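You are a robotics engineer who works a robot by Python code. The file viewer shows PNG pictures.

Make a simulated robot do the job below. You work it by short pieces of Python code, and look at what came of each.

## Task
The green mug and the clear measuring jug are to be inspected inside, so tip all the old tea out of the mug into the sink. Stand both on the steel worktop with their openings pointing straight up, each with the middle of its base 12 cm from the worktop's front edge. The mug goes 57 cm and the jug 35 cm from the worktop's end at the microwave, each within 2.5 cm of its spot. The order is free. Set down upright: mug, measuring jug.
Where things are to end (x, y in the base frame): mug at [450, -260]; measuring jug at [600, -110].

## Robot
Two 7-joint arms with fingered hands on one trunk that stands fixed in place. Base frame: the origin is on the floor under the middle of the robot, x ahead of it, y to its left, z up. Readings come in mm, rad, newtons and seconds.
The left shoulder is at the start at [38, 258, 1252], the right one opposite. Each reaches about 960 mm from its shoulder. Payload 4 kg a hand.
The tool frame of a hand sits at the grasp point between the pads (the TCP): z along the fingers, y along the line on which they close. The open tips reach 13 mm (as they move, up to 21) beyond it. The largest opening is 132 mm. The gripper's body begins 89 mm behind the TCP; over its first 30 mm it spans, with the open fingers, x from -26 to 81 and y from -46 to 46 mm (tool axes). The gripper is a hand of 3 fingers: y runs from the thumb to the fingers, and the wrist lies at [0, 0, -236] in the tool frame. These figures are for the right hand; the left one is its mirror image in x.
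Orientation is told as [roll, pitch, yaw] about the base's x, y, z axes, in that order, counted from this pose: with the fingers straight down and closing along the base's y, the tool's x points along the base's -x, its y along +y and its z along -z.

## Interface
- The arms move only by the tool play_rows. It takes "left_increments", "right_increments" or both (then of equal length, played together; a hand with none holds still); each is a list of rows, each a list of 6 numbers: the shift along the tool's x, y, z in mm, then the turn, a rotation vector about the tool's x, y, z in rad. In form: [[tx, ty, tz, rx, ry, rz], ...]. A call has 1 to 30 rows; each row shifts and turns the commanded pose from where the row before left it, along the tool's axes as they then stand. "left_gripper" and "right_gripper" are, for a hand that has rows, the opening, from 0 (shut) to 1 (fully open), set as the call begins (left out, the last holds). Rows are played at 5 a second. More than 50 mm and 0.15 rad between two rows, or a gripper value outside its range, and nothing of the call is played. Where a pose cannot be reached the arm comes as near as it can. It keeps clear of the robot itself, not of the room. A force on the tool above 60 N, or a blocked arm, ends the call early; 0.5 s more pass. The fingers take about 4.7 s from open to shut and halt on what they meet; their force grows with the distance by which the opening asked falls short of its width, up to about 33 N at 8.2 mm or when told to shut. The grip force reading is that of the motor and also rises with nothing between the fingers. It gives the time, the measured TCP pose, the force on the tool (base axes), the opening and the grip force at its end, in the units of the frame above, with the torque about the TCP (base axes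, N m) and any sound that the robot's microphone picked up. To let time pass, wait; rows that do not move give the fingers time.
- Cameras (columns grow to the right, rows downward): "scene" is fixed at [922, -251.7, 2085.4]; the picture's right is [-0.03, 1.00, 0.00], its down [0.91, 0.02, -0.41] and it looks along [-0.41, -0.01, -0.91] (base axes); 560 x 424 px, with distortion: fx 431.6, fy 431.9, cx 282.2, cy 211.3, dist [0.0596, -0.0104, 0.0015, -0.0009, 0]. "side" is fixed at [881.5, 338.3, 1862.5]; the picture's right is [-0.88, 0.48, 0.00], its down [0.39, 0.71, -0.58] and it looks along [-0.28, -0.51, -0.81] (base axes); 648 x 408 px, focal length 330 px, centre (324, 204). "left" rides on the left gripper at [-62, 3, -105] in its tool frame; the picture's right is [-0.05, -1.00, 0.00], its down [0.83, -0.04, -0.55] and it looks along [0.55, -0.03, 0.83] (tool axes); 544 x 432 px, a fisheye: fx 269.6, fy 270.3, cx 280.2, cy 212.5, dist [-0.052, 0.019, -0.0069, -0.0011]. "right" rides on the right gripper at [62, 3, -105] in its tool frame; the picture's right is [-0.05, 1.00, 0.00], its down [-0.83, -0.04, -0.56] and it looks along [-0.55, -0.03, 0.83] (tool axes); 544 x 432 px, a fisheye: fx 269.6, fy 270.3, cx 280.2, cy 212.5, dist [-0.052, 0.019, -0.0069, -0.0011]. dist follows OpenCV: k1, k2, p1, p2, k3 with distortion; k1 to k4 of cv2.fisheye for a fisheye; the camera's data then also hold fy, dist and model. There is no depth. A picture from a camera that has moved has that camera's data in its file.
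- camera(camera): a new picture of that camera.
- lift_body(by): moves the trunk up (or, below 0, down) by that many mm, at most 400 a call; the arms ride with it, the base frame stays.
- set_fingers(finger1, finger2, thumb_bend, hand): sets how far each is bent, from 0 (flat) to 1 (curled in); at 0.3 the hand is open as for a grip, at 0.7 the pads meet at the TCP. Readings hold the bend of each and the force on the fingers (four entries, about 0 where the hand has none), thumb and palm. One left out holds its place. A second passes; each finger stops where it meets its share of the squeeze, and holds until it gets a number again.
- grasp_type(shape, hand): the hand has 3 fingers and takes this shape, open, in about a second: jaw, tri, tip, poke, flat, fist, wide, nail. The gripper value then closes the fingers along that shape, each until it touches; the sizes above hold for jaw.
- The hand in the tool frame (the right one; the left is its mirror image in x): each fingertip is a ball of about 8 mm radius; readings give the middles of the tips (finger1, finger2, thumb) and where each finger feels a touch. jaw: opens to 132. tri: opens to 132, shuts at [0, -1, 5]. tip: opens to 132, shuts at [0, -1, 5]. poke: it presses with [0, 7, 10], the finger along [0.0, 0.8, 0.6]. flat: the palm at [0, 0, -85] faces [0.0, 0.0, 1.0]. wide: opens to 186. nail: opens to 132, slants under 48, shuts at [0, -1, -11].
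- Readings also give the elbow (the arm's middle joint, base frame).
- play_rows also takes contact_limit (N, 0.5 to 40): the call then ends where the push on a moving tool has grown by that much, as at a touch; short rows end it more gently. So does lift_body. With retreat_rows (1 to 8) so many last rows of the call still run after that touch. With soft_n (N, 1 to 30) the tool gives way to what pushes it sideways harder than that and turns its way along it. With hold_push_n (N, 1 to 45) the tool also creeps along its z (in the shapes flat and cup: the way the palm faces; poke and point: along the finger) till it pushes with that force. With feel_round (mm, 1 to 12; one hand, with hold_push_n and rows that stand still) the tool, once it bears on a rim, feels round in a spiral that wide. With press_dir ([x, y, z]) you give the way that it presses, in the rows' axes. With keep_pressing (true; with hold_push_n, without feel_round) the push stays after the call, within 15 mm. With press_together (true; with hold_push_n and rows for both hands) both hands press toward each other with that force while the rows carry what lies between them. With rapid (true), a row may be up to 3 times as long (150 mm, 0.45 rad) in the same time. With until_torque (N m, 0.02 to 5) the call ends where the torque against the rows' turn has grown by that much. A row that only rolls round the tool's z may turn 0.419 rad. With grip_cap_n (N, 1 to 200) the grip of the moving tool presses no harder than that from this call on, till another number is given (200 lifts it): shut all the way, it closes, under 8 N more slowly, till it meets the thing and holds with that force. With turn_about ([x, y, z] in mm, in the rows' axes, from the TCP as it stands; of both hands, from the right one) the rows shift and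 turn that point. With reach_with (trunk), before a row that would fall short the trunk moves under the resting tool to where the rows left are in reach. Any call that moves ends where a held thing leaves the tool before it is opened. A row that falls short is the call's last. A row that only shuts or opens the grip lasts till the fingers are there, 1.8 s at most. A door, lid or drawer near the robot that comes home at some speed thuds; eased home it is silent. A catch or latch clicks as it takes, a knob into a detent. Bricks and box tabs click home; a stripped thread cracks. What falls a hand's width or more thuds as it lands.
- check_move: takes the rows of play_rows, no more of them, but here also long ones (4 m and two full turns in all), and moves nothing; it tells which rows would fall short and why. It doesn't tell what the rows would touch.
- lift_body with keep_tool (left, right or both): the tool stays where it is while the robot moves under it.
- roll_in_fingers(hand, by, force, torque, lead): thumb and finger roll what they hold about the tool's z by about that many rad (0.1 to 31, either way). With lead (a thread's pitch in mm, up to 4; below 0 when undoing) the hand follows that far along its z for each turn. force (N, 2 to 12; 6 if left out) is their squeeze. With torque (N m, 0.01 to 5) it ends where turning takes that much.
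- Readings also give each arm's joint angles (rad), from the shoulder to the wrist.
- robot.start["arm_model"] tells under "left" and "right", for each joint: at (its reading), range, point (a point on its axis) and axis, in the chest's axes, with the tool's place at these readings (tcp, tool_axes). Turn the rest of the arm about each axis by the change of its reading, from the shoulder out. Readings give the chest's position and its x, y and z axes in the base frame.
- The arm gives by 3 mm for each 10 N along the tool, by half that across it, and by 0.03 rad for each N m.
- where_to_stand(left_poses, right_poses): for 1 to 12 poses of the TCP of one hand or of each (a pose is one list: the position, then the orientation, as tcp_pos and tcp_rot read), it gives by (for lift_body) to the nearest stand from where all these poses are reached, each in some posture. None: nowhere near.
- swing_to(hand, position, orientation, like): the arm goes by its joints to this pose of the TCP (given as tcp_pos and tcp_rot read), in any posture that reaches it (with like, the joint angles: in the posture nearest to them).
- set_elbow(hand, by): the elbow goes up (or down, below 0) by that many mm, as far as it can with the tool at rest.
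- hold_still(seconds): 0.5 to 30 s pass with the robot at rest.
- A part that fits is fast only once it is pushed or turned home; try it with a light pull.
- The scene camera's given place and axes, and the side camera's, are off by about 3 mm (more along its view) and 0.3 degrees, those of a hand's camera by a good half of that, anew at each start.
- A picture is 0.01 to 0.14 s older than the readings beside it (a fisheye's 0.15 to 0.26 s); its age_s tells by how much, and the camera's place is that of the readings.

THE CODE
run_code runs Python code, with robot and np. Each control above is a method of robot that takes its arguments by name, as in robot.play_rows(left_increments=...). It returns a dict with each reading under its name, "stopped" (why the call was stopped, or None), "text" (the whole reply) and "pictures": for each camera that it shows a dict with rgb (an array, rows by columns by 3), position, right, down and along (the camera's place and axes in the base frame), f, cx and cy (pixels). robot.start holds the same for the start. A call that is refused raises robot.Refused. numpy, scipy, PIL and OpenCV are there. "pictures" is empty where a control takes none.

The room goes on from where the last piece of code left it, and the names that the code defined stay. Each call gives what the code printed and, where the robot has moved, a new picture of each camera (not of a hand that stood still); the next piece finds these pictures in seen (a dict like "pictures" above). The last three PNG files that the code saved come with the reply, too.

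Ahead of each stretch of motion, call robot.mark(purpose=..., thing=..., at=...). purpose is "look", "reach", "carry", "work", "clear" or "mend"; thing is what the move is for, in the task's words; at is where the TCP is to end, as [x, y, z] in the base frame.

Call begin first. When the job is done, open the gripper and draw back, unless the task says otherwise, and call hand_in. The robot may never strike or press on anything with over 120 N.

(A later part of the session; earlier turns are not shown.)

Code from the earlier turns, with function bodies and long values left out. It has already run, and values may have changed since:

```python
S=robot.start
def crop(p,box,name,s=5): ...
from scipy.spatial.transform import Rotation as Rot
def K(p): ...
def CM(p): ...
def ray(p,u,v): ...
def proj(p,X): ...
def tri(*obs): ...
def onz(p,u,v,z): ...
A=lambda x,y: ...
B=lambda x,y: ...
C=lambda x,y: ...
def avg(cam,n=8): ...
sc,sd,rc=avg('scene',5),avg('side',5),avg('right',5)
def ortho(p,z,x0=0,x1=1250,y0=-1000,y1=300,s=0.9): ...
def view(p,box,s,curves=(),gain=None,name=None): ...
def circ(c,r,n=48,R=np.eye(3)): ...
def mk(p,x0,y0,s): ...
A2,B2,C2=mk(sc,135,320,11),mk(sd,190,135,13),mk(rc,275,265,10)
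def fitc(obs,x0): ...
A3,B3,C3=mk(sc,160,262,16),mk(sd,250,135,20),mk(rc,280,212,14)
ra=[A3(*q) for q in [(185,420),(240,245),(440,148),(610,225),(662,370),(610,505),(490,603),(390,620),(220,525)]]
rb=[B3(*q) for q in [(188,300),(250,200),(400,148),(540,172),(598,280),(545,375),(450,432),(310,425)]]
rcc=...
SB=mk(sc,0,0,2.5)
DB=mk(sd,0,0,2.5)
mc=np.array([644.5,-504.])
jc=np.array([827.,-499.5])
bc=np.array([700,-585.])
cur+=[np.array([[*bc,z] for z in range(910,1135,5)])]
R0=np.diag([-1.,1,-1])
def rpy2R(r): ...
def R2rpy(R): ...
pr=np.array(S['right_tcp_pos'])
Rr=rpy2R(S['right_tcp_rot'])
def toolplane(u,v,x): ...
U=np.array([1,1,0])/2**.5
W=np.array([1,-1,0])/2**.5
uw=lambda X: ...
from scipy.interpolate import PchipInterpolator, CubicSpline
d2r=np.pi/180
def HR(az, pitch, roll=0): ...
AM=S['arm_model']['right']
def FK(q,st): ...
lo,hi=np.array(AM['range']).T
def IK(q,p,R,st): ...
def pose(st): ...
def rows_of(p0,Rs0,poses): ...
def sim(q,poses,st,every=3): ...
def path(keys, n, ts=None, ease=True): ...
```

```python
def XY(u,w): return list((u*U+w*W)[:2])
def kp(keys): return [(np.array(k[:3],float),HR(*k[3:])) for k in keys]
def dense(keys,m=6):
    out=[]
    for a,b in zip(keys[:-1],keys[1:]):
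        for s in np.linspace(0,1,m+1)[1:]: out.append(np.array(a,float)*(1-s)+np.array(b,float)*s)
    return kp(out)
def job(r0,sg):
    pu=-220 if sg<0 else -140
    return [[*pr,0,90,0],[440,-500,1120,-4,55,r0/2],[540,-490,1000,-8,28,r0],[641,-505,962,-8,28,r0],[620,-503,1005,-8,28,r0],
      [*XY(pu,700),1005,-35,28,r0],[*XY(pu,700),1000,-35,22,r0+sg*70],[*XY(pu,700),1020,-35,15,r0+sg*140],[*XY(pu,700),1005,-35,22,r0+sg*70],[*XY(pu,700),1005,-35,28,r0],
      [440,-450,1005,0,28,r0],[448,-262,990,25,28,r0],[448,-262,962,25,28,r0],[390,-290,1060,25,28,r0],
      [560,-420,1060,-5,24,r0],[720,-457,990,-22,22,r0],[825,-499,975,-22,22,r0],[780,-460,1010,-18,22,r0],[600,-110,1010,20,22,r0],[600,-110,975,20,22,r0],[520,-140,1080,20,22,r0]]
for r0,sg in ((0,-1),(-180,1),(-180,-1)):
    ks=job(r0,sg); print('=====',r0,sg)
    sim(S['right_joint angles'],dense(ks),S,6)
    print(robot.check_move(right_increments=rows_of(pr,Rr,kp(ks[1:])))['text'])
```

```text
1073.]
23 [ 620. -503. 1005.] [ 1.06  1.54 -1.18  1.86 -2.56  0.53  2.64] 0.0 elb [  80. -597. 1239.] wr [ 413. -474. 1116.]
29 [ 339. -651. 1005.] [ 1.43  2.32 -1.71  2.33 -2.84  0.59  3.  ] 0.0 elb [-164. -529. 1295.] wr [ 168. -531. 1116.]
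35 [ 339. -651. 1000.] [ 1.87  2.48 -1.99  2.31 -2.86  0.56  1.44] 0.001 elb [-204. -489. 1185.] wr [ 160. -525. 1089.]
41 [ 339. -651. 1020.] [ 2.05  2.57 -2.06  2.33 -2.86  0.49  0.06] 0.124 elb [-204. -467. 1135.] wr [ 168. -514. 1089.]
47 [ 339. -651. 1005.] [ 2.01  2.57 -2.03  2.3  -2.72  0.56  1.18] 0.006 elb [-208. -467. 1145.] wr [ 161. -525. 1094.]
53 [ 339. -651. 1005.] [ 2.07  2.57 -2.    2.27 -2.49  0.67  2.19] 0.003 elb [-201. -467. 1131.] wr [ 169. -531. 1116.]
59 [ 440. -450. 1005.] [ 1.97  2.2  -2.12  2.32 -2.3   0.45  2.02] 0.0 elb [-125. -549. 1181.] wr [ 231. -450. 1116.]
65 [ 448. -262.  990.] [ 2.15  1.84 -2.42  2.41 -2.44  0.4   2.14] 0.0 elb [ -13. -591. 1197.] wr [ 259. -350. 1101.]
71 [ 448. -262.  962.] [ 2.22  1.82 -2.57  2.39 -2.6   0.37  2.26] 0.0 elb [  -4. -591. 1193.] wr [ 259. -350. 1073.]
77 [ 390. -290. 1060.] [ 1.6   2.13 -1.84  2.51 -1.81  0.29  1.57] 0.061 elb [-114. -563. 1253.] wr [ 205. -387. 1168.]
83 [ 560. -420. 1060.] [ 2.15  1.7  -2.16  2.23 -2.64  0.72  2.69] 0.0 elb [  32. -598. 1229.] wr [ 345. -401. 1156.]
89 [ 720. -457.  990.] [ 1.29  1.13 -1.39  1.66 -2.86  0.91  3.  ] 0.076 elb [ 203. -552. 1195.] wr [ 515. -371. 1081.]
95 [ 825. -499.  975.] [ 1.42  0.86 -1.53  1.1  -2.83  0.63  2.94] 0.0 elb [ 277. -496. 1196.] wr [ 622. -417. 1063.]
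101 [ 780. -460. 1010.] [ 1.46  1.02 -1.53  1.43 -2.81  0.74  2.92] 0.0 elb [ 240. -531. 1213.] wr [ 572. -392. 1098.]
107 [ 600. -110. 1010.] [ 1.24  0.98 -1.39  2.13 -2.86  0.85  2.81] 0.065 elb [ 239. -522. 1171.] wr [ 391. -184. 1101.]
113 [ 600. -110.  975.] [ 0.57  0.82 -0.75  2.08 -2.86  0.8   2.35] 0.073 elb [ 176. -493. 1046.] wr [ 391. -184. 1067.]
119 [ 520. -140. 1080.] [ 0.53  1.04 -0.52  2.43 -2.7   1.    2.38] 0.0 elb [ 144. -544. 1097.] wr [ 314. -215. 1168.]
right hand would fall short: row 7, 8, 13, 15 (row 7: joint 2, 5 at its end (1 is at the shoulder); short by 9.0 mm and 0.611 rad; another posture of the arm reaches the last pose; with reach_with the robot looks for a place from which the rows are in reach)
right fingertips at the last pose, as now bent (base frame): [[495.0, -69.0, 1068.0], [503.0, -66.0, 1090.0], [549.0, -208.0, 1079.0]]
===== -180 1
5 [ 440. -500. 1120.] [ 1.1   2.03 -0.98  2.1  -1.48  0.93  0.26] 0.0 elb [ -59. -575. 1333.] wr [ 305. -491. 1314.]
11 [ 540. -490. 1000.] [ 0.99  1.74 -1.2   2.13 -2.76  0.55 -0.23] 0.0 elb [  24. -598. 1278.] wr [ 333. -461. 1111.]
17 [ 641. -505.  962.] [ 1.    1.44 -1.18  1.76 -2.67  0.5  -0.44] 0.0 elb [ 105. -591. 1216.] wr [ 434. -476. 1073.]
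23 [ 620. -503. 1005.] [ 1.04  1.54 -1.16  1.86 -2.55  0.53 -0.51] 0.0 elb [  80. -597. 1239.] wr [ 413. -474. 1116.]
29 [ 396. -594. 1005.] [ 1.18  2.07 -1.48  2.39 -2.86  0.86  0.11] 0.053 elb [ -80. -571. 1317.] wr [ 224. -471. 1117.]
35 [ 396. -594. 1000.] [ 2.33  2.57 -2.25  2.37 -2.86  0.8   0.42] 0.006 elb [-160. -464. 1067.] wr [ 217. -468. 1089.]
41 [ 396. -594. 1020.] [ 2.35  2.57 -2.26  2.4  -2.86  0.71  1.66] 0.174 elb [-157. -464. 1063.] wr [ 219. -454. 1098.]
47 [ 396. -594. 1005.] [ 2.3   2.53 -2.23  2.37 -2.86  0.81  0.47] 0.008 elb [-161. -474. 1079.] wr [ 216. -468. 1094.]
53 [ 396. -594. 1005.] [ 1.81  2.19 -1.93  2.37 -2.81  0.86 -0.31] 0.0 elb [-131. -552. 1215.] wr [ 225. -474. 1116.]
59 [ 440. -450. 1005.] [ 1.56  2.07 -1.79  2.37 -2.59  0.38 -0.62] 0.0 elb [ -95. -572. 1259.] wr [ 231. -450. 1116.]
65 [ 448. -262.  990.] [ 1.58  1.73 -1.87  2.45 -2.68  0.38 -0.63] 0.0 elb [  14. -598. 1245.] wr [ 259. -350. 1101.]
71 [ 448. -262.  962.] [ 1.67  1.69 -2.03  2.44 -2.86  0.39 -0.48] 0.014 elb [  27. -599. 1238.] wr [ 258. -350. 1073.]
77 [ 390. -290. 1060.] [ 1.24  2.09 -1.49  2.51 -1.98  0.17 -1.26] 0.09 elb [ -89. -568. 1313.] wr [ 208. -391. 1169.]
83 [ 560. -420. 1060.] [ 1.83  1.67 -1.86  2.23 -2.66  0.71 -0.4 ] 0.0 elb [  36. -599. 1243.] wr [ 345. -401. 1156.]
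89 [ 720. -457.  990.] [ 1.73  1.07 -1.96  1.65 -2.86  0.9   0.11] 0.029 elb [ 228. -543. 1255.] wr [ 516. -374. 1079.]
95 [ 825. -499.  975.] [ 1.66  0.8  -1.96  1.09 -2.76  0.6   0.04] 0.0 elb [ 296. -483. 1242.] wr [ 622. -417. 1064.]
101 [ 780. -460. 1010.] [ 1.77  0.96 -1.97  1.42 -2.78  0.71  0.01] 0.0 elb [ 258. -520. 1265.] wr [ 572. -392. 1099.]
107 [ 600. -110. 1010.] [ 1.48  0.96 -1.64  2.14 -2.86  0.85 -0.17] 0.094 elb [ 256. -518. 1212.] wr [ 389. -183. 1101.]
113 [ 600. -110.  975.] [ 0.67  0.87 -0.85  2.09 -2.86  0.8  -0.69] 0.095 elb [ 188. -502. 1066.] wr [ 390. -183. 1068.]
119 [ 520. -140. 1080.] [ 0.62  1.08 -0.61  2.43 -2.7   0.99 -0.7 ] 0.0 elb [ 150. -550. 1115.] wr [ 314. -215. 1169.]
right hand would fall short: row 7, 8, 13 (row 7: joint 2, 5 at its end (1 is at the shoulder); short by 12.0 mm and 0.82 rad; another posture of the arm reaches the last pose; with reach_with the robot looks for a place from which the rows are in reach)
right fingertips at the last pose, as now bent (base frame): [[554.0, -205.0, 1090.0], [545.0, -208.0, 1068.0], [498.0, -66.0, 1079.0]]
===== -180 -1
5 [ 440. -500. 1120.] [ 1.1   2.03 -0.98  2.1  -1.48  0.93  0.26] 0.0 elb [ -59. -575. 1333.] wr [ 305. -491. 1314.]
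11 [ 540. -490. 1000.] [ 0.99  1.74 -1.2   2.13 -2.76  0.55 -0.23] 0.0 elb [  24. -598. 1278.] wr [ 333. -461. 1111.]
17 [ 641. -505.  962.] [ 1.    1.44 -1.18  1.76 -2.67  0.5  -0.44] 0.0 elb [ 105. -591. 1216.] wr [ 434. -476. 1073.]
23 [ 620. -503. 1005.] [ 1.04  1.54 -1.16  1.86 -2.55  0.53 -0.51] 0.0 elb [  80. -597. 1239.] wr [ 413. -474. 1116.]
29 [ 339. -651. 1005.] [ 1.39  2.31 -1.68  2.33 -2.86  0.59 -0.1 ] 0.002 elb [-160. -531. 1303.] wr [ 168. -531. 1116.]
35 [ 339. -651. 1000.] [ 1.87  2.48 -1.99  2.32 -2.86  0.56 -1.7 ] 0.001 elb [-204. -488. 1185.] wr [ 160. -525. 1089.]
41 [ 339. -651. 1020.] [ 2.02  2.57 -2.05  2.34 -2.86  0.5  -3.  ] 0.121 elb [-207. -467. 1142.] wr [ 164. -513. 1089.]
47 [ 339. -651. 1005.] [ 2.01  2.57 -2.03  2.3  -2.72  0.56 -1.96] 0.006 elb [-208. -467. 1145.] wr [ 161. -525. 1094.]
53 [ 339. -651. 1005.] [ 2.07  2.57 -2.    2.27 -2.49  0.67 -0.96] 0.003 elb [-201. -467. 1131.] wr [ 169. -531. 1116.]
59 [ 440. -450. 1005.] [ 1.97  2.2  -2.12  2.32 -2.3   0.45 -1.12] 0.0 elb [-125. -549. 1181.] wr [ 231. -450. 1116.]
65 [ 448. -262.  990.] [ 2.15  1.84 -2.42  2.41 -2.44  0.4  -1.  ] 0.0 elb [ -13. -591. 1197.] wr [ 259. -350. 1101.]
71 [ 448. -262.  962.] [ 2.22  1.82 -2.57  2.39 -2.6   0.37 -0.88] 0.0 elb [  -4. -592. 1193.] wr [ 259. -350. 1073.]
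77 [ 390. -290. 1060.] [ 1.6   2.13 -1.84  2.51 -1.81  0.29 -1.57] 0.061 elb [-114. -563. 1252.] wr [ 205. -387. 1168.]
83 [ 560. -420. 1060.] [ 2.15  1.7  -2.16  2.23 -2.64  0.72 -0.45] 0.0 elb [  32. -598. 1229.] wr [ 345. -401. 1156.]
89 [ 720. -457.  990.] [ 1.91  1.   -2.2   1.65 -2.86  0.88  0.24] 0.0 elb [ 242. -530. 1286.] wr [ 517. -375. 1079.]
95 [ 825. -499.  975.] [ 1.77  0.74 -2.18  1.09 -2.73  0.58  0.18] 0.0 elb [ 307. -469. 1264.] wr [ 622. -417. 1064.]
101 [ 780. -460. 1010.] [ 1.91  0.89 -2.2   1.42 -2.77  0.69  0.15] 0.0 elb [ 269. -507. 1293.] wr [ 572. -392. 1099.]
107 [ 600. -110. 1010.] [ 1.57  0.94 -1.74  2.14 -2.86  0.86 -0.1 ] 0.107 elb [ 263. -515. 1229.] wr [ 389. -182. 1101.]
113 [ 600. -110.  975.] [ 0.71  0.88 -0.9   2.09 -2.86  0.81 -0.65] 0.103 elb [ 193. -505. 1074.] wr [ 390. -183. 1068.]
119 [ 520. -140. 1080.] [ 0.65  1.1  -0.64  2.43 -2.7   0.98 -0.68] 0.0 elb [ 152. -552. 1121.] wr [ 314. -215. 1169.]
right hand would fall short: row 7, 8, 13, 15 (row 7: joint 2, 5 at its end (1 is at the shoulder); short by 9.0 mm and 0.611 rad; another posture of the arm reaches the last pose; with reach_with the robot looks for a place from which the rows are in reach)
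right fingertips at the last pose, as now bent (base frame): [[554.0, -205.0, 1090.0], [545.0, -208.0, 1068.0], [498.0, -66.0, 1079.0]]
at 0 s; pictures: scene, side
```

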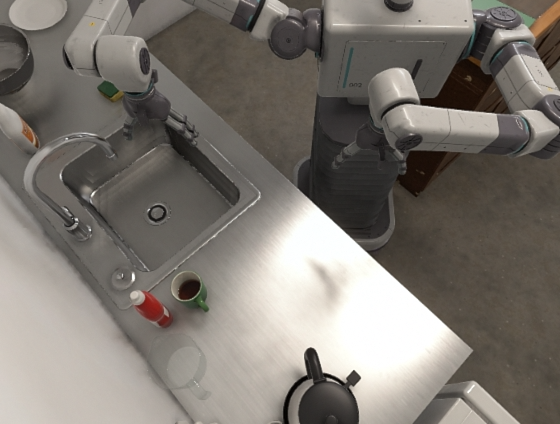

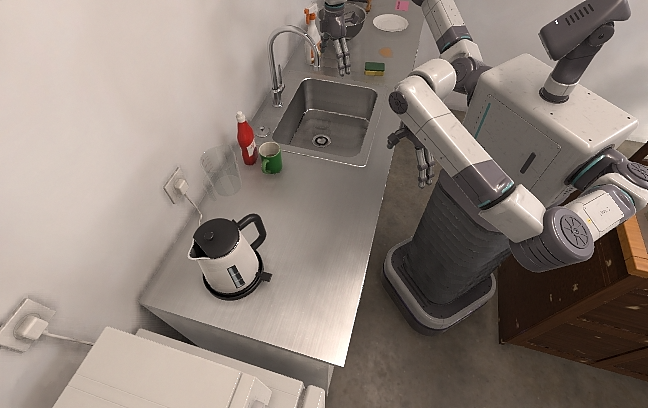

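```python
pre=np.array([535,-492,1020.]); Rpre=HR(-7,28,0)
for q0 in ([0.9,1.75,-1.1,2.13,0.4,-0.55,-0.3],[0.7,1.75,-0.9,2.13,0.3,-0.55,-0.3]):
    qp,e,pts=IK(q0,pre,Rpre,S); print(qp,e,pts[3])
    for s in np.linspace(0,1,9):
        P_,R_,pts,_=FK(np.array(S['right_joint angles'])*(1-s)+qp*s,S)
        print(round(s,2),P_.round(),'z',R_[:,2],'thumb',(P_+R_@[0,-75,4]).round(),'wr',pts[5].round(),'elb',pts[3].round())
ks=job(0,1)[2:]
sim(qp,dense(ks),S,6);
```

```text
[ 0.92  1.8  -1.46  2.19 -0.25 -0.52  0.31] 3.968158326022942e-05 [   7.97 -596.38 1284.89]
0.0 [ 356. -544. 1249.] z [ 0. -0. -1.] thumb [ 356. -619. 1246.] wr [ 356. -543. 1486.] elb [  -8. -562. 1399.]
0.12 [ 403. -513. 1207.] z [ 0.18  0.15 -0.97] thumb [ 417. -585. 1194.] wr [ 362. -548. 1437.] elb [  -9. -569. 1384.]
0.25 [ 446. -480. 1177.] z [ 0.34  0.29 -0.89] thumb [ 470. -549. 1159.] wr [ 366. -548. 1388.] elb [  -8. -575. 1370.]
0.38 [ 484. -452. 1157.] z [ 0.5   0.39 -0.78] thumb [ 514. -518. 1138.] wr [ 367. -544. 1340.] elb [  -7. -580. 1355.]
0.5 [ 516. -436. 1142.] z [ 0.64  0.42 -0.64] thumb [ 548. -502. 1124.] wr [ 365. -536. 1293.] elb [  -5. -585. 1340.]
0.62 [ 541. -435. 1125.] z [ 0.77  0.38 -0.52] thumb [ 569. -503. 1110.] wr [ 360. -523. 1248.] elb [  -3. -589. 1325.]
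0.75 [ 555. -446. 1101.] z [ 0.86  0.26 -0.45] thumb [ 574. -518. 1088.] wr [ 352. -507. 1206.] elb [   0. -592. 1311.]
0.88 [ 554. -467. 1066.] z [ 0.9   0.09 -0.43] thumb [ 562. -542. 1057.] wr [ 342. -488. 1167.] elb [   4. -594. 1298.]
1.0 [ 535. -492. 1020.] z [ 0.88 -0.11 -0.47] thumb [ 529. -567. 1018.] wr [ 328. -467. 1131.] elb [   8. -596. 1285.]
[ 0.77  1.81 -1.32  2.18 -0.29 -0.51  0.38] 9.609769641734081e-05 [  13.5  -595.57 1296.08]
0.0 [ 356. -544. 1249.] z [ 0. -0. -1.] thumb [ 356. -619. 1246.] wr [ 356. -543. 1486.] elb [  -8. -562. 1399.]
0.12 [ 405. -512. 1206.] z [ 0.17  0.14 -0.98] thumb [ 418. -585. 1194.] wr [ 364. -545. 1437.] elb [  -6. -569. 1386.]
0.25 [ 448. -479. 1175.] z [ 0.33  0.28 -0.9 ] thumb [ 471. -548. 1158.] wr [ 370. -544. 1388.] elb [  -4. -574. 1373.]
0.38 [ 486. -451. 1153.] z [ 0.48  0.37 -0.79] thumb [ 515. -517. 1135.] wr [ 371. -539. 1340.] elb [  -1. -579. 1360.]
0.5 [ 518. -434. 1137.] z [ 0.63  0.41 -0.66] thumb [ 548. -500. 1119.] wr [ 369. -530. 1294.] elb [   1. -584. 1347.]
0.62 [ 542. -432. 1119.] z [ 0.75  0.37 -0.55] thumb [ 569. -500. 1104.] wr [ 364. -518. 1249.] elb [   4. -588. 1334.]
0.75 [ 555. -443. 1096.] z [ 0.84  0.26 -0.47] thumb [ 574. -514. 1083.] wr [ 355. -504. 1207.] elb [   7. -591. 1321.]
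0.88 [ 554. -465. 1062.] z [ 0.89  0.09 -0.44] thumb [ 562. -539. 1054.] wr [ 343. -486. 1167.] elb [  10. -593. 1308.]
1.0 [ 535. -492. 1020.] z [ 0.88 -0.11 -0.47] thumb [ 529. -567. 1018.] wr [ 328. -467. 1131.] elb [  14. -596. 1296.]
5 [ 641. -505.  962.] [ 0.79  1.43 -1.26  1.82 -0.14 -0.51  0.15] 0.0 elb [  96. -590. 1200.] wr [ 434. -476. 1073.]
11 [ 620. -503. 1005.] [ 0.82  1.54 -1.25  1.96 -0.03 -0.54  0.09] 0.0 elb [  73. -597. 1230.] wr [ 413. -474. 1116.]
17 [ 396. -594. 1005.] [ 0.75  2.08 -1.56  2.36 -0.37 -0.87  0.73] 0.0 elb [ -45. -570. 1361.] wr [ 225. -474. 1116.]
23 [ 396. -594. 1000.] [ 1.1   2.02 -1.91  2.32 -0.52 -0.94  1.89] 0.0 elb [ -70. -577. 1307.] wr [ 216. -468. 1088.]
29 [ 396. -594. 1020.] [ 1.52  2.09 -2.24  2.31 -0.66 -0.94  3.  ] 0.0 elb [-110. -565. 1252.] wr [ 209. -463. 1081.]
35 [ 396. -594. 1005.] [ 1.16  2.04 -1.94  2.33 -0.51 -0.93  1.85] 0.0 elb [ -78. -575. 1302.] wr [ 216. -468. 1094.]
41 [ 396. -594. 1005.] [ 0.81  2.07 -1.61  2.36 -0.36 -0.87  0.7 ] 0.0 elb [ -52. -571. 1354.] wr [ 225. -474. 1116.]
47 [ 440. -450. 1005.] [ 0.89  2.02 -1.61  2.33 -0.81 -0.43  0.75] 0.0 elb [ -47. -578. 1333.] wr [ 231. -450. 1116.]
53 [ 448. -262.  990.] [ 0.76  1.71 -1.47  2.41 -0.7  -0.4   0.36] 0.0 elb [  31. -599. 1267.] wr [ 259. -350. 1101.]
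59 [ 448. -262.  962.] [ 0.75  1.66 -1.51  2.35 -0.81 -0.41  0.44] 0.0 elb [  42. -599. 1251.] wr [ 259. -350. 1073.]
65 [ 390. -290. 1060.] [ 0.95  2.11 -1.52  2.51 -1.05 -0.15  0.81] 0.115 elb [ -71. -566. 1348.] wr [ 208. -395. 1166.]
71 [ 560. -420. 1060.] [ 0.39  1.73 -0.86  2.28 -0.2  -0.69  0.3 ] 0.0 elb [  49. -597. 1288.] wr [ 345. -401. 1156.]
77 [ 720. -457.  990.] [ 0.62  0.95 -0.82  1.67 -0.15 -0.93 -0.15] 0.0 elb [ 168. -521. 1076.] wr [ 517. -375. 1079.]
83 [ 825. -499.  975.] [ 0.87  0.71 -0.88  1.14 -0.11 -0.67 -0.27] 0.0 elb [ 246. -462. 1073.] wr [ 622. -417. 1064.]
89 [ 780. -460. 1010.] [ 0.78  0.86 -0.86  1.48 -0.04 -0.8  -0.3 ] 0.0 elb [ 209. -500. 1081.] wr [ 572. -392. 1099.]
95 [ 600. -110. 1010.] [ 0.62  0.84 -1.07  2.15 -0.15 -0.86 -0.42] 0.0 elb [ 179. -492. 1047.] wr [ 394. -185. 1099.]
101 [ 600. -110.  975.] [ 0.56  0.82 -1.08  2.08 -0.24 -0.8  -0.38] 0.0 elb [ 169. -487. 1035.] wr [ 394. -185. 1064.]
107 [ 520. -140. 1080.] [ 0.57  1.07 -1.    2.49 -0.08 -1.   -0.39] 0.0 elb [ 141. -544. 1096.] wr [ 314. -215. 1169.]
at 0 s; pictures: none, as the robot has not moved
```

```python
pre=np.array([543,-505,1015.]); Rpre=HR(0,28,0)
qp,e,pts=IK([0.8,1.78,-1.3,2.15,-0.3,-0.45,0.3],pre,Rpre,S); print(qp,e,pts[3])
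robot.mark(purpose='reach',thing='green mug',at=[640,-505,963])
st=robot.swing_to(hand='right',position=pre.tolist(),orientation=R2rpy(Rpre).tolist(),like=qp.tolist())
print(st['text'])
```

```text
[ 0.88  1.81 -1.41  2.05 -0.48 -0.28  0.5 ] 1.3286564482999971e-06 [   7.48 -595.78 1290.13]
time_s: 3.9
left_tcp_pos: [408.9, -70.5, 1224.6]
left_tcp_rot: [0.003, 0.001, 0.0]
left_contact_force: [-0.6, -0.3, 0.1]
left_torque: [0.0, 0.02, 0.01]
left_finger_gap: 131.9
left_finger_force: 0.0
left_shape: jaw
left_bend: [0.3, 0.3, 0.3]
left_finger forces: [0.1, 0.1, 0.1, 0.0, 0.0, 0.0]
left_fingertips: [[-11.4, 74.0, 5.6], [11.6, 73.8, 4.7], [0.0, -74.2, 3.8]]
left_joint angles: [1.85, 0.148, -1.257, 1.459, -1.408, 1.929, -0.201]
left_elbow: [371.8, 281.0, 1328.1]
right_tcp_pos: [543.3, -504.5, 1016.5]
right_tcp_rot: [0.006, -1.077, -0.004]
right_contact_force: [-0.6, -0.5, -0.6]
right_torque: [-0.01, 0.01, 0.03]
right_finger_gap: 131.8
right_finger_force: 0.2
right_shape: jaw
right_bend: [0.3, 0.3, 0.3]
right_finger forces: [0.1, 0.0, 0.0, 0.0, 0.0, 0.0]
right_fingertips: [[11.9, 73.4, 5.8], [-12.2, 73.9, 5.2], [-0.5, -74.9, 3.6]]
right_joint angles: [0.833, 1.82, -1.361, 2.063, -0.473, -0.284, 0.508]
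right_elbow: [4.9, -593.8, 1295.5]
trunk travel left (down, up): [-282.0, 180.0]
chest position: [2.7, -2.8, 1254.7]
chest axes: [[0.9962, 0.0002, -0.0873], [0.0, 1.0, 0.0022], [0.0873, -0.0022, 0.9962]]
at 4 s; pictures: scene, right, side
```

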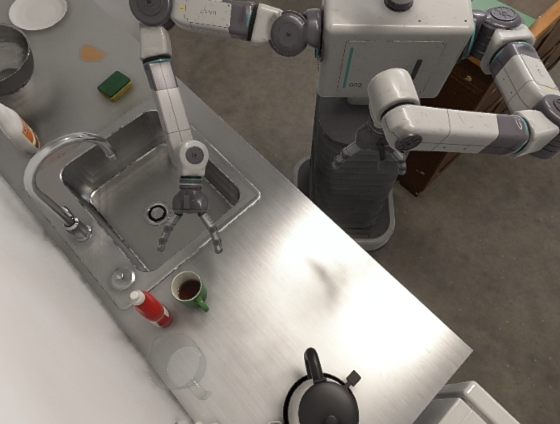

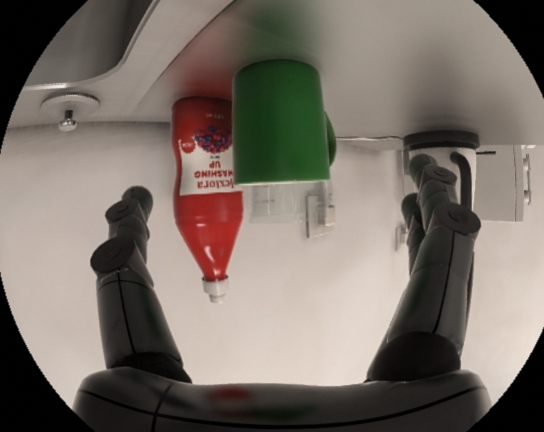

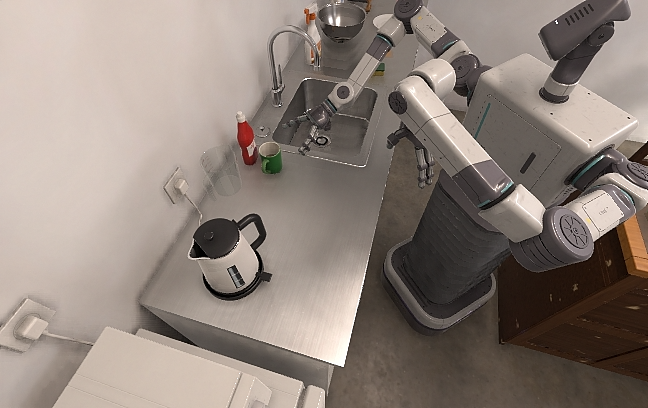

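```python
r2=seen['right']; print(r2['position'],r2['along'])
mc=np.array([644,-505.])
cur=[circ([*mc,910],37.5),circ([*mc,960],39),circ([*mc,1002.5],39),circ([*jc,910],48.5),circ([*jc,1052],59)]
view(r2,(160,40,370,320),4,cur,name='a.png')
p,R=pose(st)
tips=np.array([p+R@np.array(t) for t in st['right_fingertips']])
view(seen['scene'],(120,180,250,330),7,[tips],name='b.png');view(seen['side'],(230,90,360,190),8,[tips],name='c.png')
g=r2['rgb'].astype(int); m=(g[...,1]>g[...,0]+12)&(g[...,1]>g[...,2]+12)
for v in (85,100,175):
    us=np.where(m[v,220:335])[0]+220
    o,d1=ray(r2,us.min()-.5,v);o,d2=ray(r2,us.max()+.5,v)
    a1,a2=np.arctan2(d1[1],d1[0]),np.arctan2(d2[1],d2[0]); D=644-o[0]
    print(v,us.min(),us.max(),'y',o[1]+D*np.tan((a1+a2)/2),'r',D*np.sin((a2-a1)/2))
```

```text
[ 421.9 -501.6 1010.7] [ 1.   -0.03  0.09]
85 238 319 y -504.59681320668983 r 35.28972773171257
100 238 321 y -504.41184123691613 r 35.61768329471301
175 238 328 y -504.6123407032645 r 37.27557284317543
at 4 s; pictures: a.png, b.png, c.png
```

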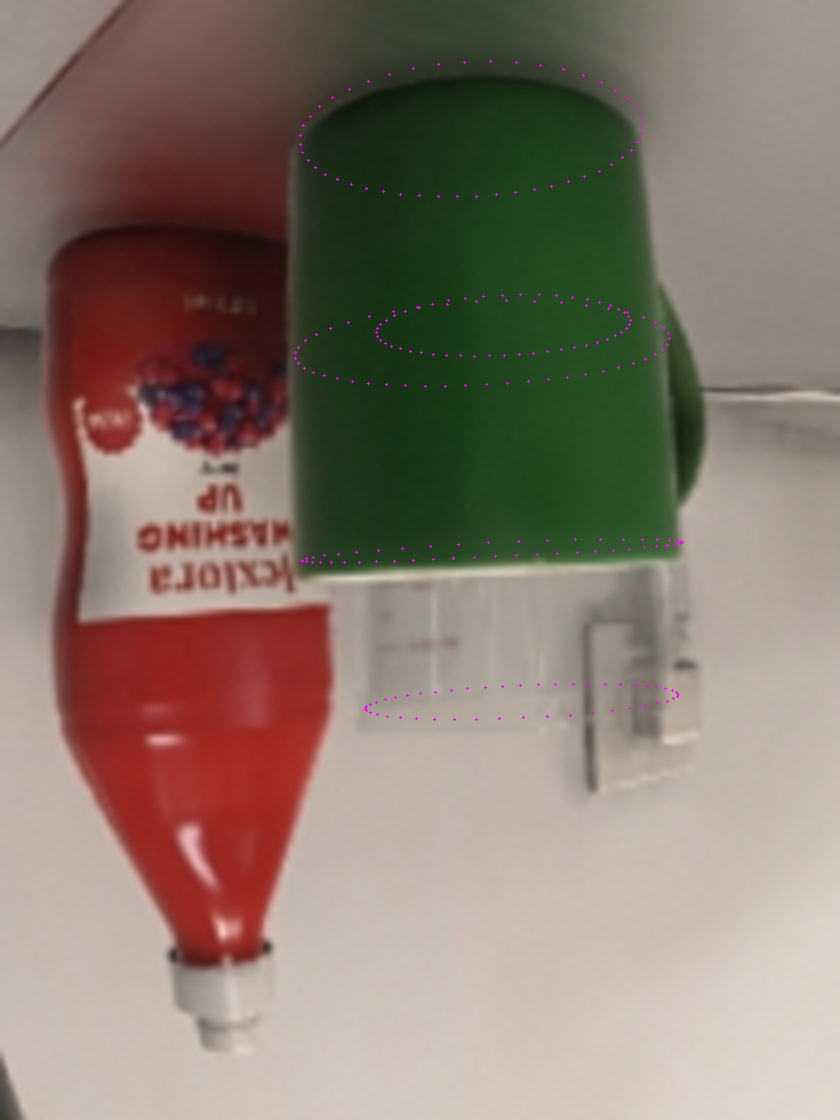

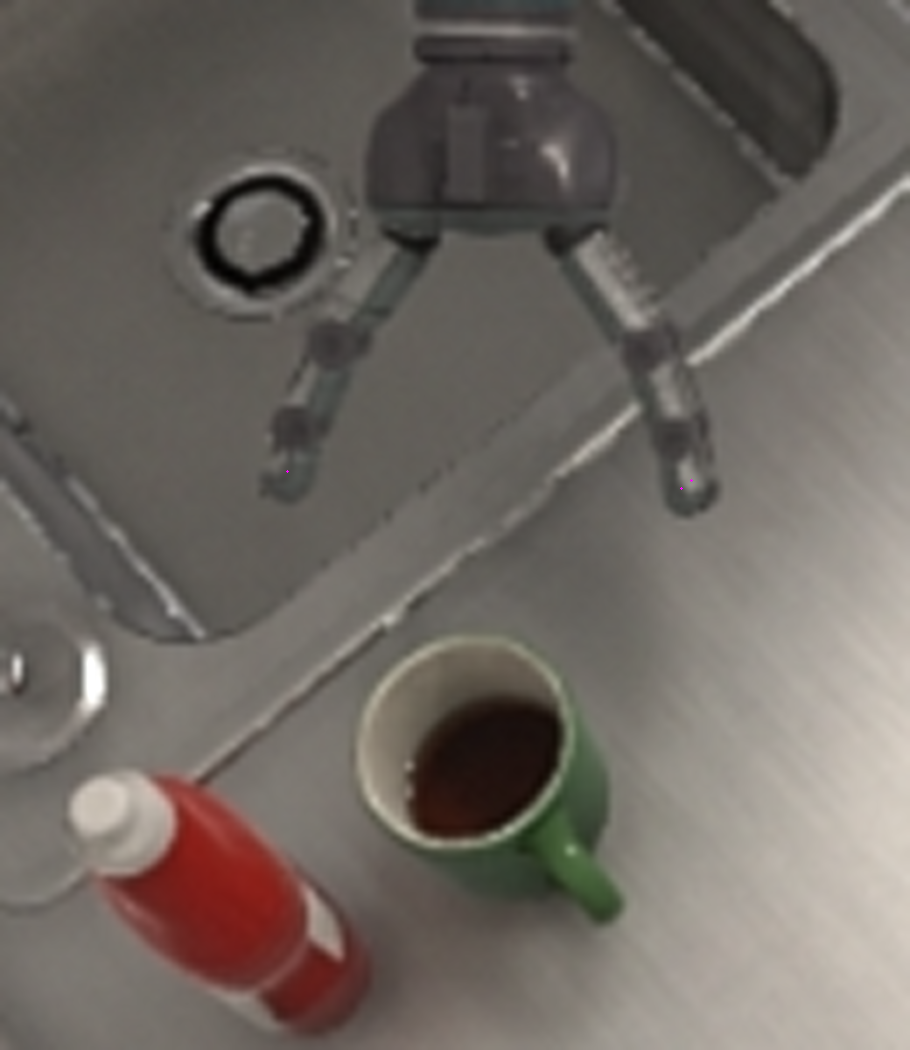

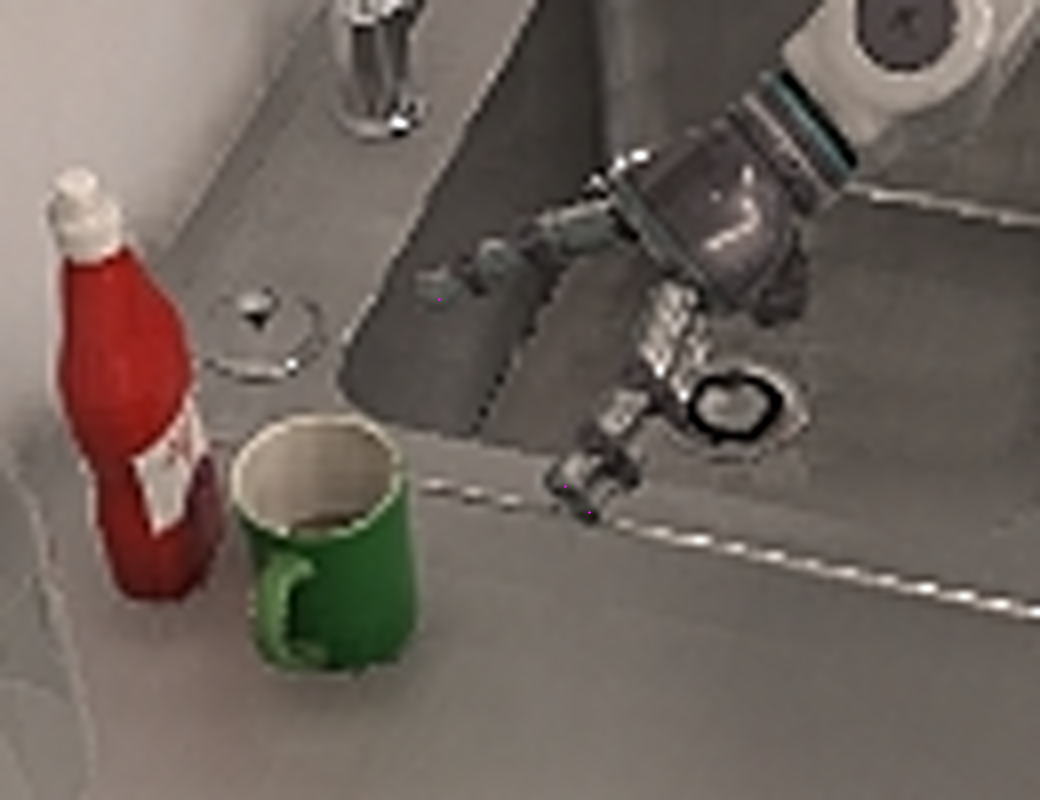

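```python
cmd=[pre.copy(),Rpre.copy()]
def rep(s):
    p,R=pose(s)
    print('t',s['time_s'],'stopped',s['stopped'],'pos',p,'err',(p-cmd[0]).round(1),Rot.from_matrix(R@cmd[1].T).as_rotvec().round(3).tolist())
    for k in ['contact_force','torque','finger_gap','finger_force','finger forces','fingertips','joint angles','elbow']: print('  ',k,s['right_'+k])
    for l in s['text'].splitlines():
        if not l.startswith(('left_','time_s','chest axes','trunk')) and not any(l.startswith('right_'+k) for k in ['tcp','contact_force','torque','finger_gap','finger_force','finger forces','fingertips','joint angles','elbow','shape']): print('  ',l)
def play(poses,**kw):
    global st
    rows=rows_of(cmd[0],cmd[1],poses)
    st=robot.play_rows(right_increments=rows,**kw)
    if st['stopped']: cmd[0],cmd[1]=pose(st)
    else: cmd[0],cmd[1]=poses[-1][0].copy(),poses[-1][1].copy()
    rep(st); return st
def chk(poses):
    rows=np.array(rows_of(cmd[0],cmd[1],poses))
    print('max step',np.linalg.norm(rows[:,:3],axis=1).max().round(1),np.linalg.norm(rows[:,3:],axis=1).max().round(3),robot.check_move(right_increments=rows.tolist())['text'])
still=lambda n:[(cmd[0].copy(),cmd[1].copy())]*n
G=[639,-505.3,966,0,28,0]
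play(path([[*pre,0,28,0],G],8),right_gripper=0.8)
if not st['stopped'] and np.linalg.norm(pose(st)[0]-cmd[0])<4 and max(st['right_finger forces'])<1:
    play(still(2),right_gripper=0.0,grip_cap_n=28)
```

```text
t 5.9 stopped None pos [ 640.3 -505.7  966.7] err [ 1.3 -0.4  0.7] [0.003, 0.005, 0.001]
   contact_force [-0.1, 0.4, 0.8]
   torque [0.0, 0.01, 0.0]
   finger_gap 105.1
   finger_force 0.0
   finger forces [0.0, 0.1, 0.0, 0.0, 0.1, 0.0]
   fingertips [[11.8, 59.8, 5.8], [-12.1, 59.7, 6.6], [0.1, -61.2, 4.0]]
   joint angles [0.766, 1.48, -1.225, 1.789, -0.182, -0.307, 0.143]
   elbow [82.7, -592.4, 1213.3]
   right_bend: [0.38, 0.38, 0.39]
   right joints allow a turn about the tool's z of: [5.411, -3.316]
   chest position: [1.3, -3.2, 1254.2]
t 8.2 stopped None pos [ 640.4 -505.2  966.6] err [1.4 0.1 0.6] [0.003, 0.005, 0.001]
   contact_force [-0.2, -0.1, -0.7]
   torque [-0.02, 0.02, -0.05]
   finger_gap 70.1
   finger_force 27.6
   finger forces [12.7, 13.7, 0.0, 0.1, 25.4, 0.1]
   fingertips [[11.8, 41.5, 4.5], [-12.3, 42.1, 5.5], [-0.1, -44.9, 4.4]]
   joint angles [0.766, 1.48, -1.227, 1.791, -0.183, -0.309, 0.145]
   elbow [82.7, -592.4, 1213.3]
   right_mean force: [0.07, 0.54, 0.18]
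   right_bend: [0.49, 0.5, 0.48]
   right_touch: [[11.3, 36.9, 5.4], [-10.9, 37.3, 4.7], [0.2, -40.4, 5.0]]
   right joints allow a turn about the tool's z of: [5.411, -3.316]
   chest position: [1.4, -3.0, 1254.2]
at 8 s; pictures: scene, right, side
```

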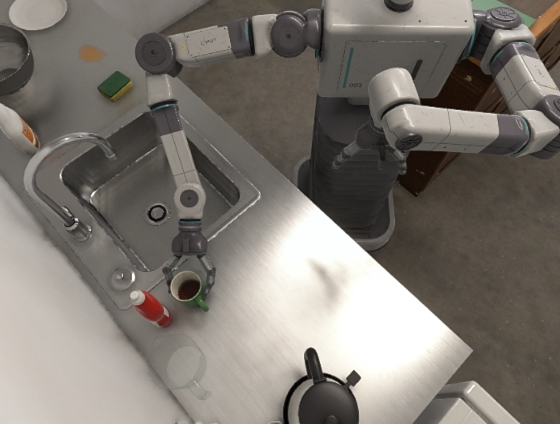

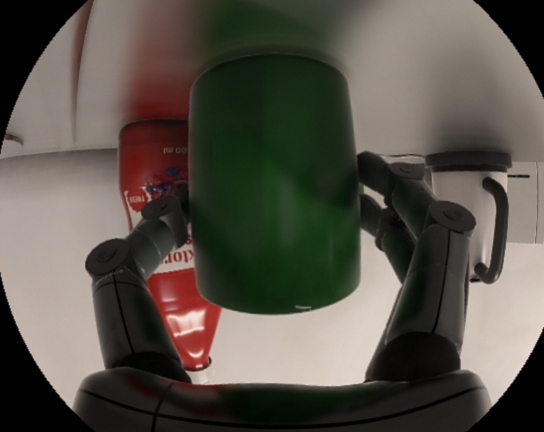

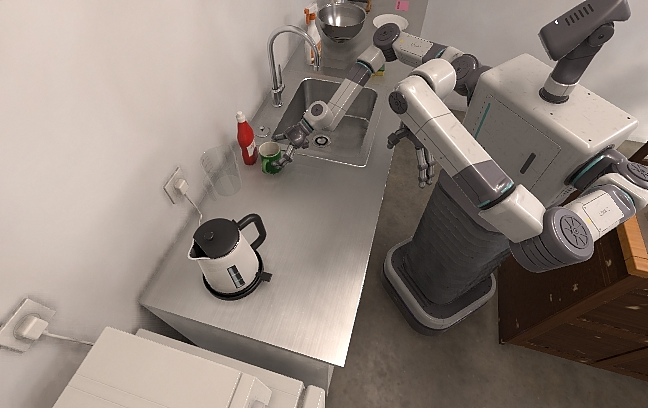

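```python
grip_pic=seen['right']; pg,Rg=pose(st)
view(seen['scene'],(130,225,240,335),8,name='a.png')
PU=XY(-135,700)
carry=path([G,[628,-505,990,0,28,0],[560,-520,1005,-5,28,0],[*PU,985,-22,28,0]],16,ts=[0,45,130,330])
pour=path([[*PU,985,-22,28,0],[*PU,982,-22,22,55],[*PU,982,-22,17,98],[*PU,990,-22,12,136]],28,ts=[0,9,20,28],ease=False)
a_t=HR(0,28,0).T@np.array([0,0,1.])
chk(carry); chk(carry[1::2]+pour[1::2])
sim(st['right_joint angles'],carry+pour,st,4)
for p,R in pour[::3]:
    a=R@a_t; dn=np.array([0,0,-1.])+a*a[2]; dn/=np.linalg.norm(dn); lip=p+40*a+39*dn
    print(round(np.degrees(np.arccos(a[2]))),np.array(uw(lip)),a)
print(np.linalg.norm(np.array(rows_of(*carry[-1],pour))[:,3:],axis=1))
```

```text
max step 31.5 0.048 every row is in reach
right fingertips at the last pose, as now bent (base frame): [[414.0, -551.0, 972.0], [425.0, -555.0, 994.0], [386.0, -633.0, 983.0]]
max step 61.4 0.244 every row is in reach
right fingertips at the last pose, as now bent (base frame): [[403.0, -615.0, 1026.0], [394.0, -629.0, 1009.0], [409.0, -559.0, 959.0]]
3 [ 629. -505.  989.] [ 0.79  1.53 -1.23  1.84 -0.12 -0.31  0.1 ] 0.0 elb [  74. -596. 1225.] wr [ 420. -505. 1100.]
7 [ 532. -529. 1005.] [ 0.78  1.82 -1.36  2.07 -0.43 -0.42  0.53] 0.0 elb [   8. -595. 1298.] wr [ 325. -502. 1116.]
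11 [ 434. -571.  995.] [ 0.84  2.04 -1.6   2.2  -0.65 -0.54  0.81] 0.0 elb [ -49. -575. 1342.] wr [ 235. -508. 1106.]
15 [ 400. -590.  985.] [ 0.86  2.09 -1.69  2.22 -0.72 -0.59  0.89] 0.0 elb [ -64. -568. 1351.] wr [ 206. -512. 1096.]
19 [ 400. -590.  983.] [ 1.04  2.08 -1.85  2.2  -0.77 -0.61  1.32] 0.0 elb [ -80. -570. 1325.] wr [ 201. -510. 1083.]
23 [ 400. -590.  982.] [ 1.19  2.08 -1.98  2.19 -0.83 -0.62  1.71] 0.0 elb [ -92. -569. 1304.] wr [ 197. -509. 1073.]
27 [ 400. -590.  982.] [ 1.3   2.09 -2.07  2.18 -0.88 -0.62  2.01] 0.0 elb [-102. -567. 1287.] wr [ 194. -507. 1065.]
31 [ 400. -590.  982.] [ 1.39  2.1  -2.15  2.16 -0.92 -0.62  2.26] 0.0 elb [-109. -565. 1273.] wr [ 192. -507. 1058.]
35 [ 400. -590.  982.] [ 1.49  2.11 -2.23  2.15 -0.97 -0.62  2.53] 0.0 elb [-118. -562. 1258.] wr [ 190. -506. 1051.]
39 [ 400. -590.  985.] [ 1.61  2.15 -2.31  2.14 -1.03 -0.61  2.83] 0.0 elb [-129. -555. 1238.] wr [ 188. -505. 1044.]
43 [ 400. -590.  990.] [ 1.93  2.33 -2.48  2.13 -1.08 -0.46  3.  ] 0.0 elb [-166. -518. 1168.] wr [ 185. -504. 1039.]
6 [-176.8  710.8 1020. ] [-0.06 -0.09  0.99]
24 [-186.2  709.2 1003.6] [-0.23 -0.34  0.91]
40 [-190.3  706.2  987.4] [-0.4  -0.51  0.76]
54 [-190.2  703.1  973.9] [-0.54 -0.6   0.59]
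65 [-187.7  700.5  963.5] [-0.63 -0.65  0.42]
75 [-183.7  698.3  954.8] [-0.71 -0.66  0.26]
85 [-178.   696.3  946.5] [-0.76 -0.64  0.08]
97 [-169.7  694.7  939.3] [-0.8  -0.59 -0.12]
109 [-159.3  694.   935.8] [-0.81 -0.49 -0.33]
122 [-147.8  695.1  935.8] [-0.78 -0.35 -0.52]
[0.12 0.12 0.12 0.11 0.11 0.1  0.1  0.09 0.09 0.08 0.08 0.07 0.07 0.06 0.06 0.06 0.06 0.07 0.07 0.07 0.08 0.08 0.08 0.08 0.08 0.09 0.09 0.09]
at 8 s; pictures: scene, side, a.png
```

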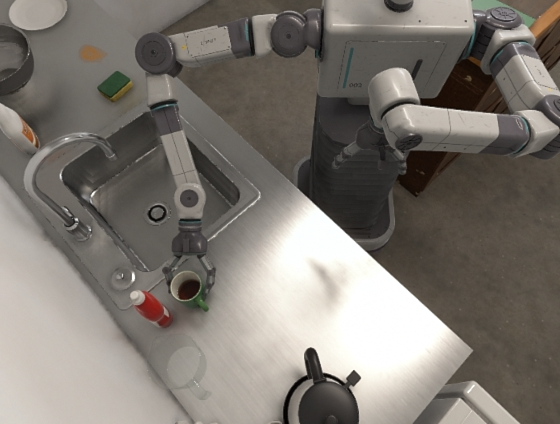

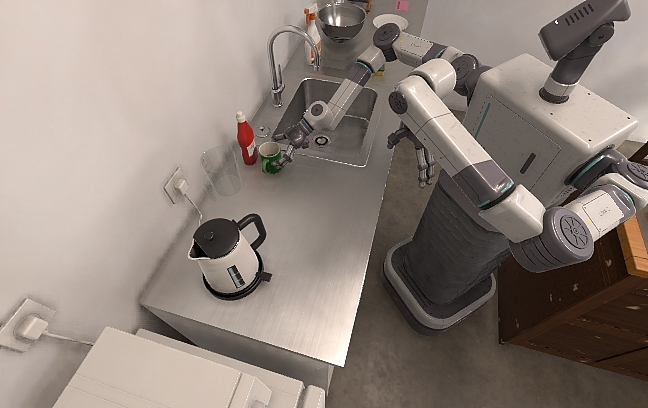

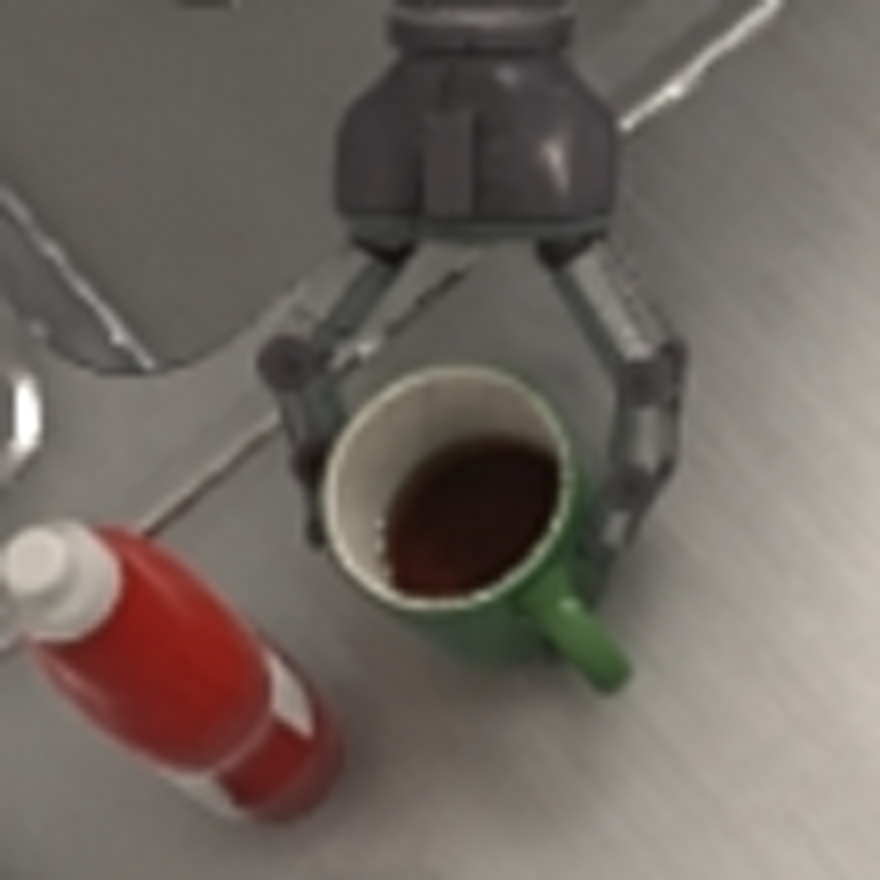

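```python
robot.mark(purpose='carry',thing='green mug',at=[*map(float,PU),985])
play(carry);
```

```text
t 11.8 stopped None pos [ 399.5 -590.   985. ] err [-0.   0.4  0. ] [-0.003, 0.002, 0.002]
   contact_force [0.0, 0.0, -3.3]
   torque [-0.04, 0.03, 0.04]
   finger_gap 70.2
   finger_force 28.3
   finger forces [13.6, 13.7, 0.0, 0.0, 27.3, 0.0]
   fingertips [[11.8, 41.5, 4.5], [-12.3, 42.1, 5.5], [-0.1, -44.9, 4.4]]
   joint angles [0.92, 2.108, -1.731, 2.239, -0.7, -0.583, 0.834]
   elbow [-73.0, -566.4, 1346.7]
   right_bend: [0.49, 0.5, 0.48]
   right_touch: [[11.7, 37.4, 5.5], [-11.4, 37.6, 3.9], [0.5, -39.5, 5.0]]
   right joints allow a turn about the tool's z of: [3.665, -4.712]
   chest position: [1.1, -2.9, 1254.3]
at 12 s; pictures: scene, right, side
```

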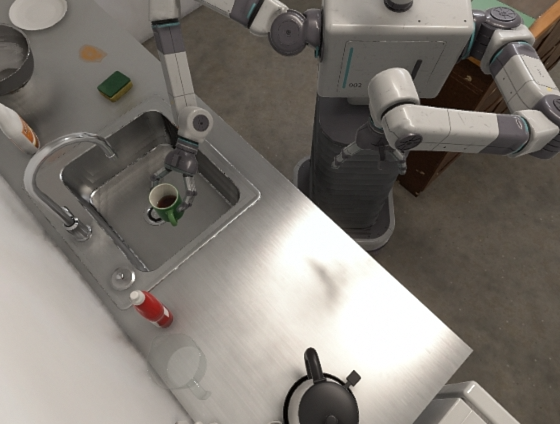

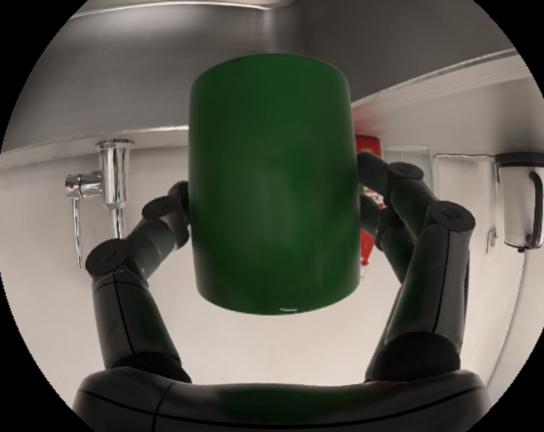

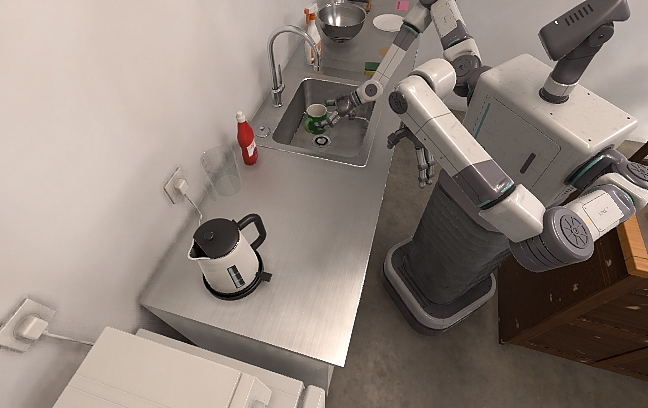

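```python
chk(pour)
robot.mark(purpose='work',thing='tip the old tea out of the mug into the sink',at=[*map(float,PU),990])
play(pour)
view(st['pictures']['side'],(270,70,380,170),8,name='a.png')
if not st['stopped']:
    st=robot.hold_still(seconds=2.0); rep(st)
```

```text
max step 1.4 0.123 every row is in reach
right fingertips at the last pose, as now bent (base frame): [[403.0, -616.0, 1026.0], [394.0, -630.0, 1009.0], [410.0, -560.0, 959.0]]
t 17.8 stopped None pos [ 399.2 -592.   990.8] err [-0.3 -1.6  0.8] [-0.001, -0.0, 0.0]
   contact_force [0.0, 0.3, -3.0]
   torque [0.01, 0.03, 0.01]
   finger_gap 69.6
   finger_force 27.7
   finger forces [13.5, 13.3, 0.0, 0.0, 28.6, 0.1]
   fingertips [[11.8, 41.5, 4.5], [-12.0, 40.8, 4.8], [0.6, -46.6, 3.9]]
   joint angles [1.946, 2.356, -2.48, 2.142, -1.07, -0.445, 2.972]
   elbow [-171.1, -514.3, 1163.4]
   right_bend: [0.49, 0.5, 0.48]
   right_touch: [[12.1, 36.1, 4.9], [-10.3, 35.4, 5.2], [0.2, -40.2, 5.0]]
   right joints allow a turn about the tool's z of: [0.349, -6.283]
   chest position: [0.6, -2.5, 1254.3]
Traceback (most recent call last):
  File "code16", line 5, in <module>
    view(st['pictures']['side'],(270,70,380,170),8,name='a.png')
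         ~~~~~~~~~~~~~~^^^^^^^^
KeyError: 'side'
at 18 s; pictures: scene, right, side
```

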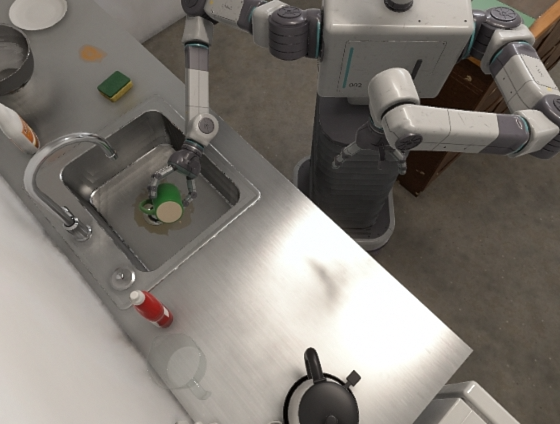

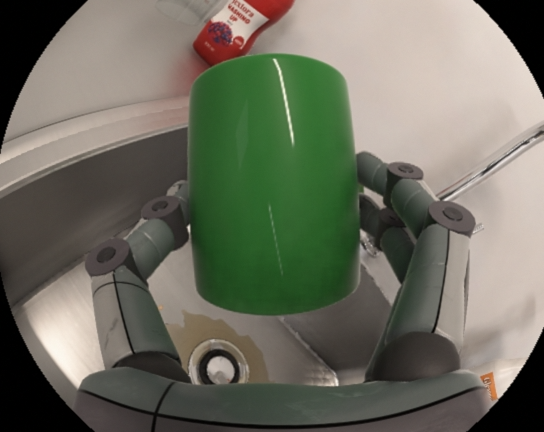

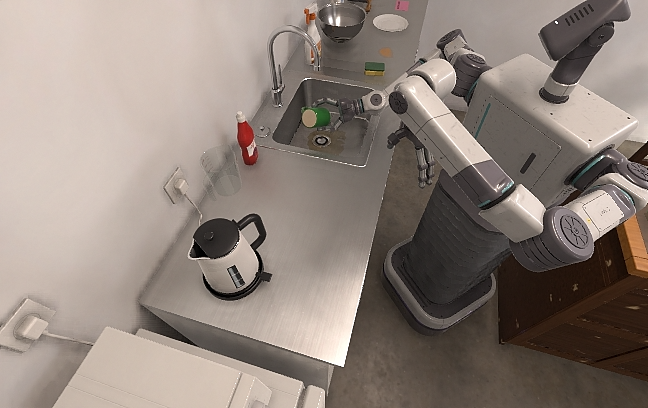

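```python
st=robot.hold_still(seconds=2.0); print(st['right_mean force'] if 'right_mean force' in st else st['right_contact_force'])
UP=[415,-540,1005,-10,28,0]
back=path([[*PU,990,-22,12,136],[402,-582,995,-19,20,68],UP],22,ts=[0,1,2],ease=False)
s=np.linspace(0,1,23)[1:]; s=s-0.25*np.sin(2*np.pi*s)/(2*np.pi)
back=kp(PchipInterpolator([0,.5,1],np.array([[*PU,990,-22,12,136],[402,-582,995,-19,20,68],UP],float))(s))
chk(back)
robot.mark(purpose='carry',thing='green mug',at=[446,-263,966])
play(back)
p_=robot.camera(camera='scene')['pictures']['scene']
view(p_,(120,150,240,260),8,name='a.png');
```

```text
[-0.12, 0.22, -2.96]
max step 4.7 0.139 every row is in reach
right fingertips at the last pose, as now bent (base frame): [[421.0, -498.0, 992.0], [432.0, -501.0, 1014.0], [411.0, -586.0, 1004.0]]
t 25.4 stopped None pos [ 415.7 -539.3 1005.1] err [0.7 0.7 0.1] [0.002, 0.003, 0.006]
   contact_force [0.4, 0.0, -2.0]
   torque [0.01, 0.04, -0.03]
   finger_gap 69.6
   finger_force 28.2
   finger forces [13.8, 14.0, 0.0, 0.0, 27.8, 0.1]
   fingertips [[11.8, 41.5, 4.5], [-12.0, 40.8, 4.8], [-0.1, -44.4, 3.5]]
   joint angles [0.909, 2.14, -1.642, 2.25, -0.909, -0.401, 0.958]
   elbow [-78.5, -561.6, 1352.2]
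   right_bend: [0.49, 0.5, 0.48]
   right_touch: [[11.8, 37.4, 4.5], [-10.6, 35.4, 4.8], [-0.1, -40.1, 5.2]]
   right joints allow a turn about the tool's z of: [4.014, -4.712]
   chest position: [1.4, -2.6, 1254.3]
at 25 s; pictures: scene, right, side, a.png
```

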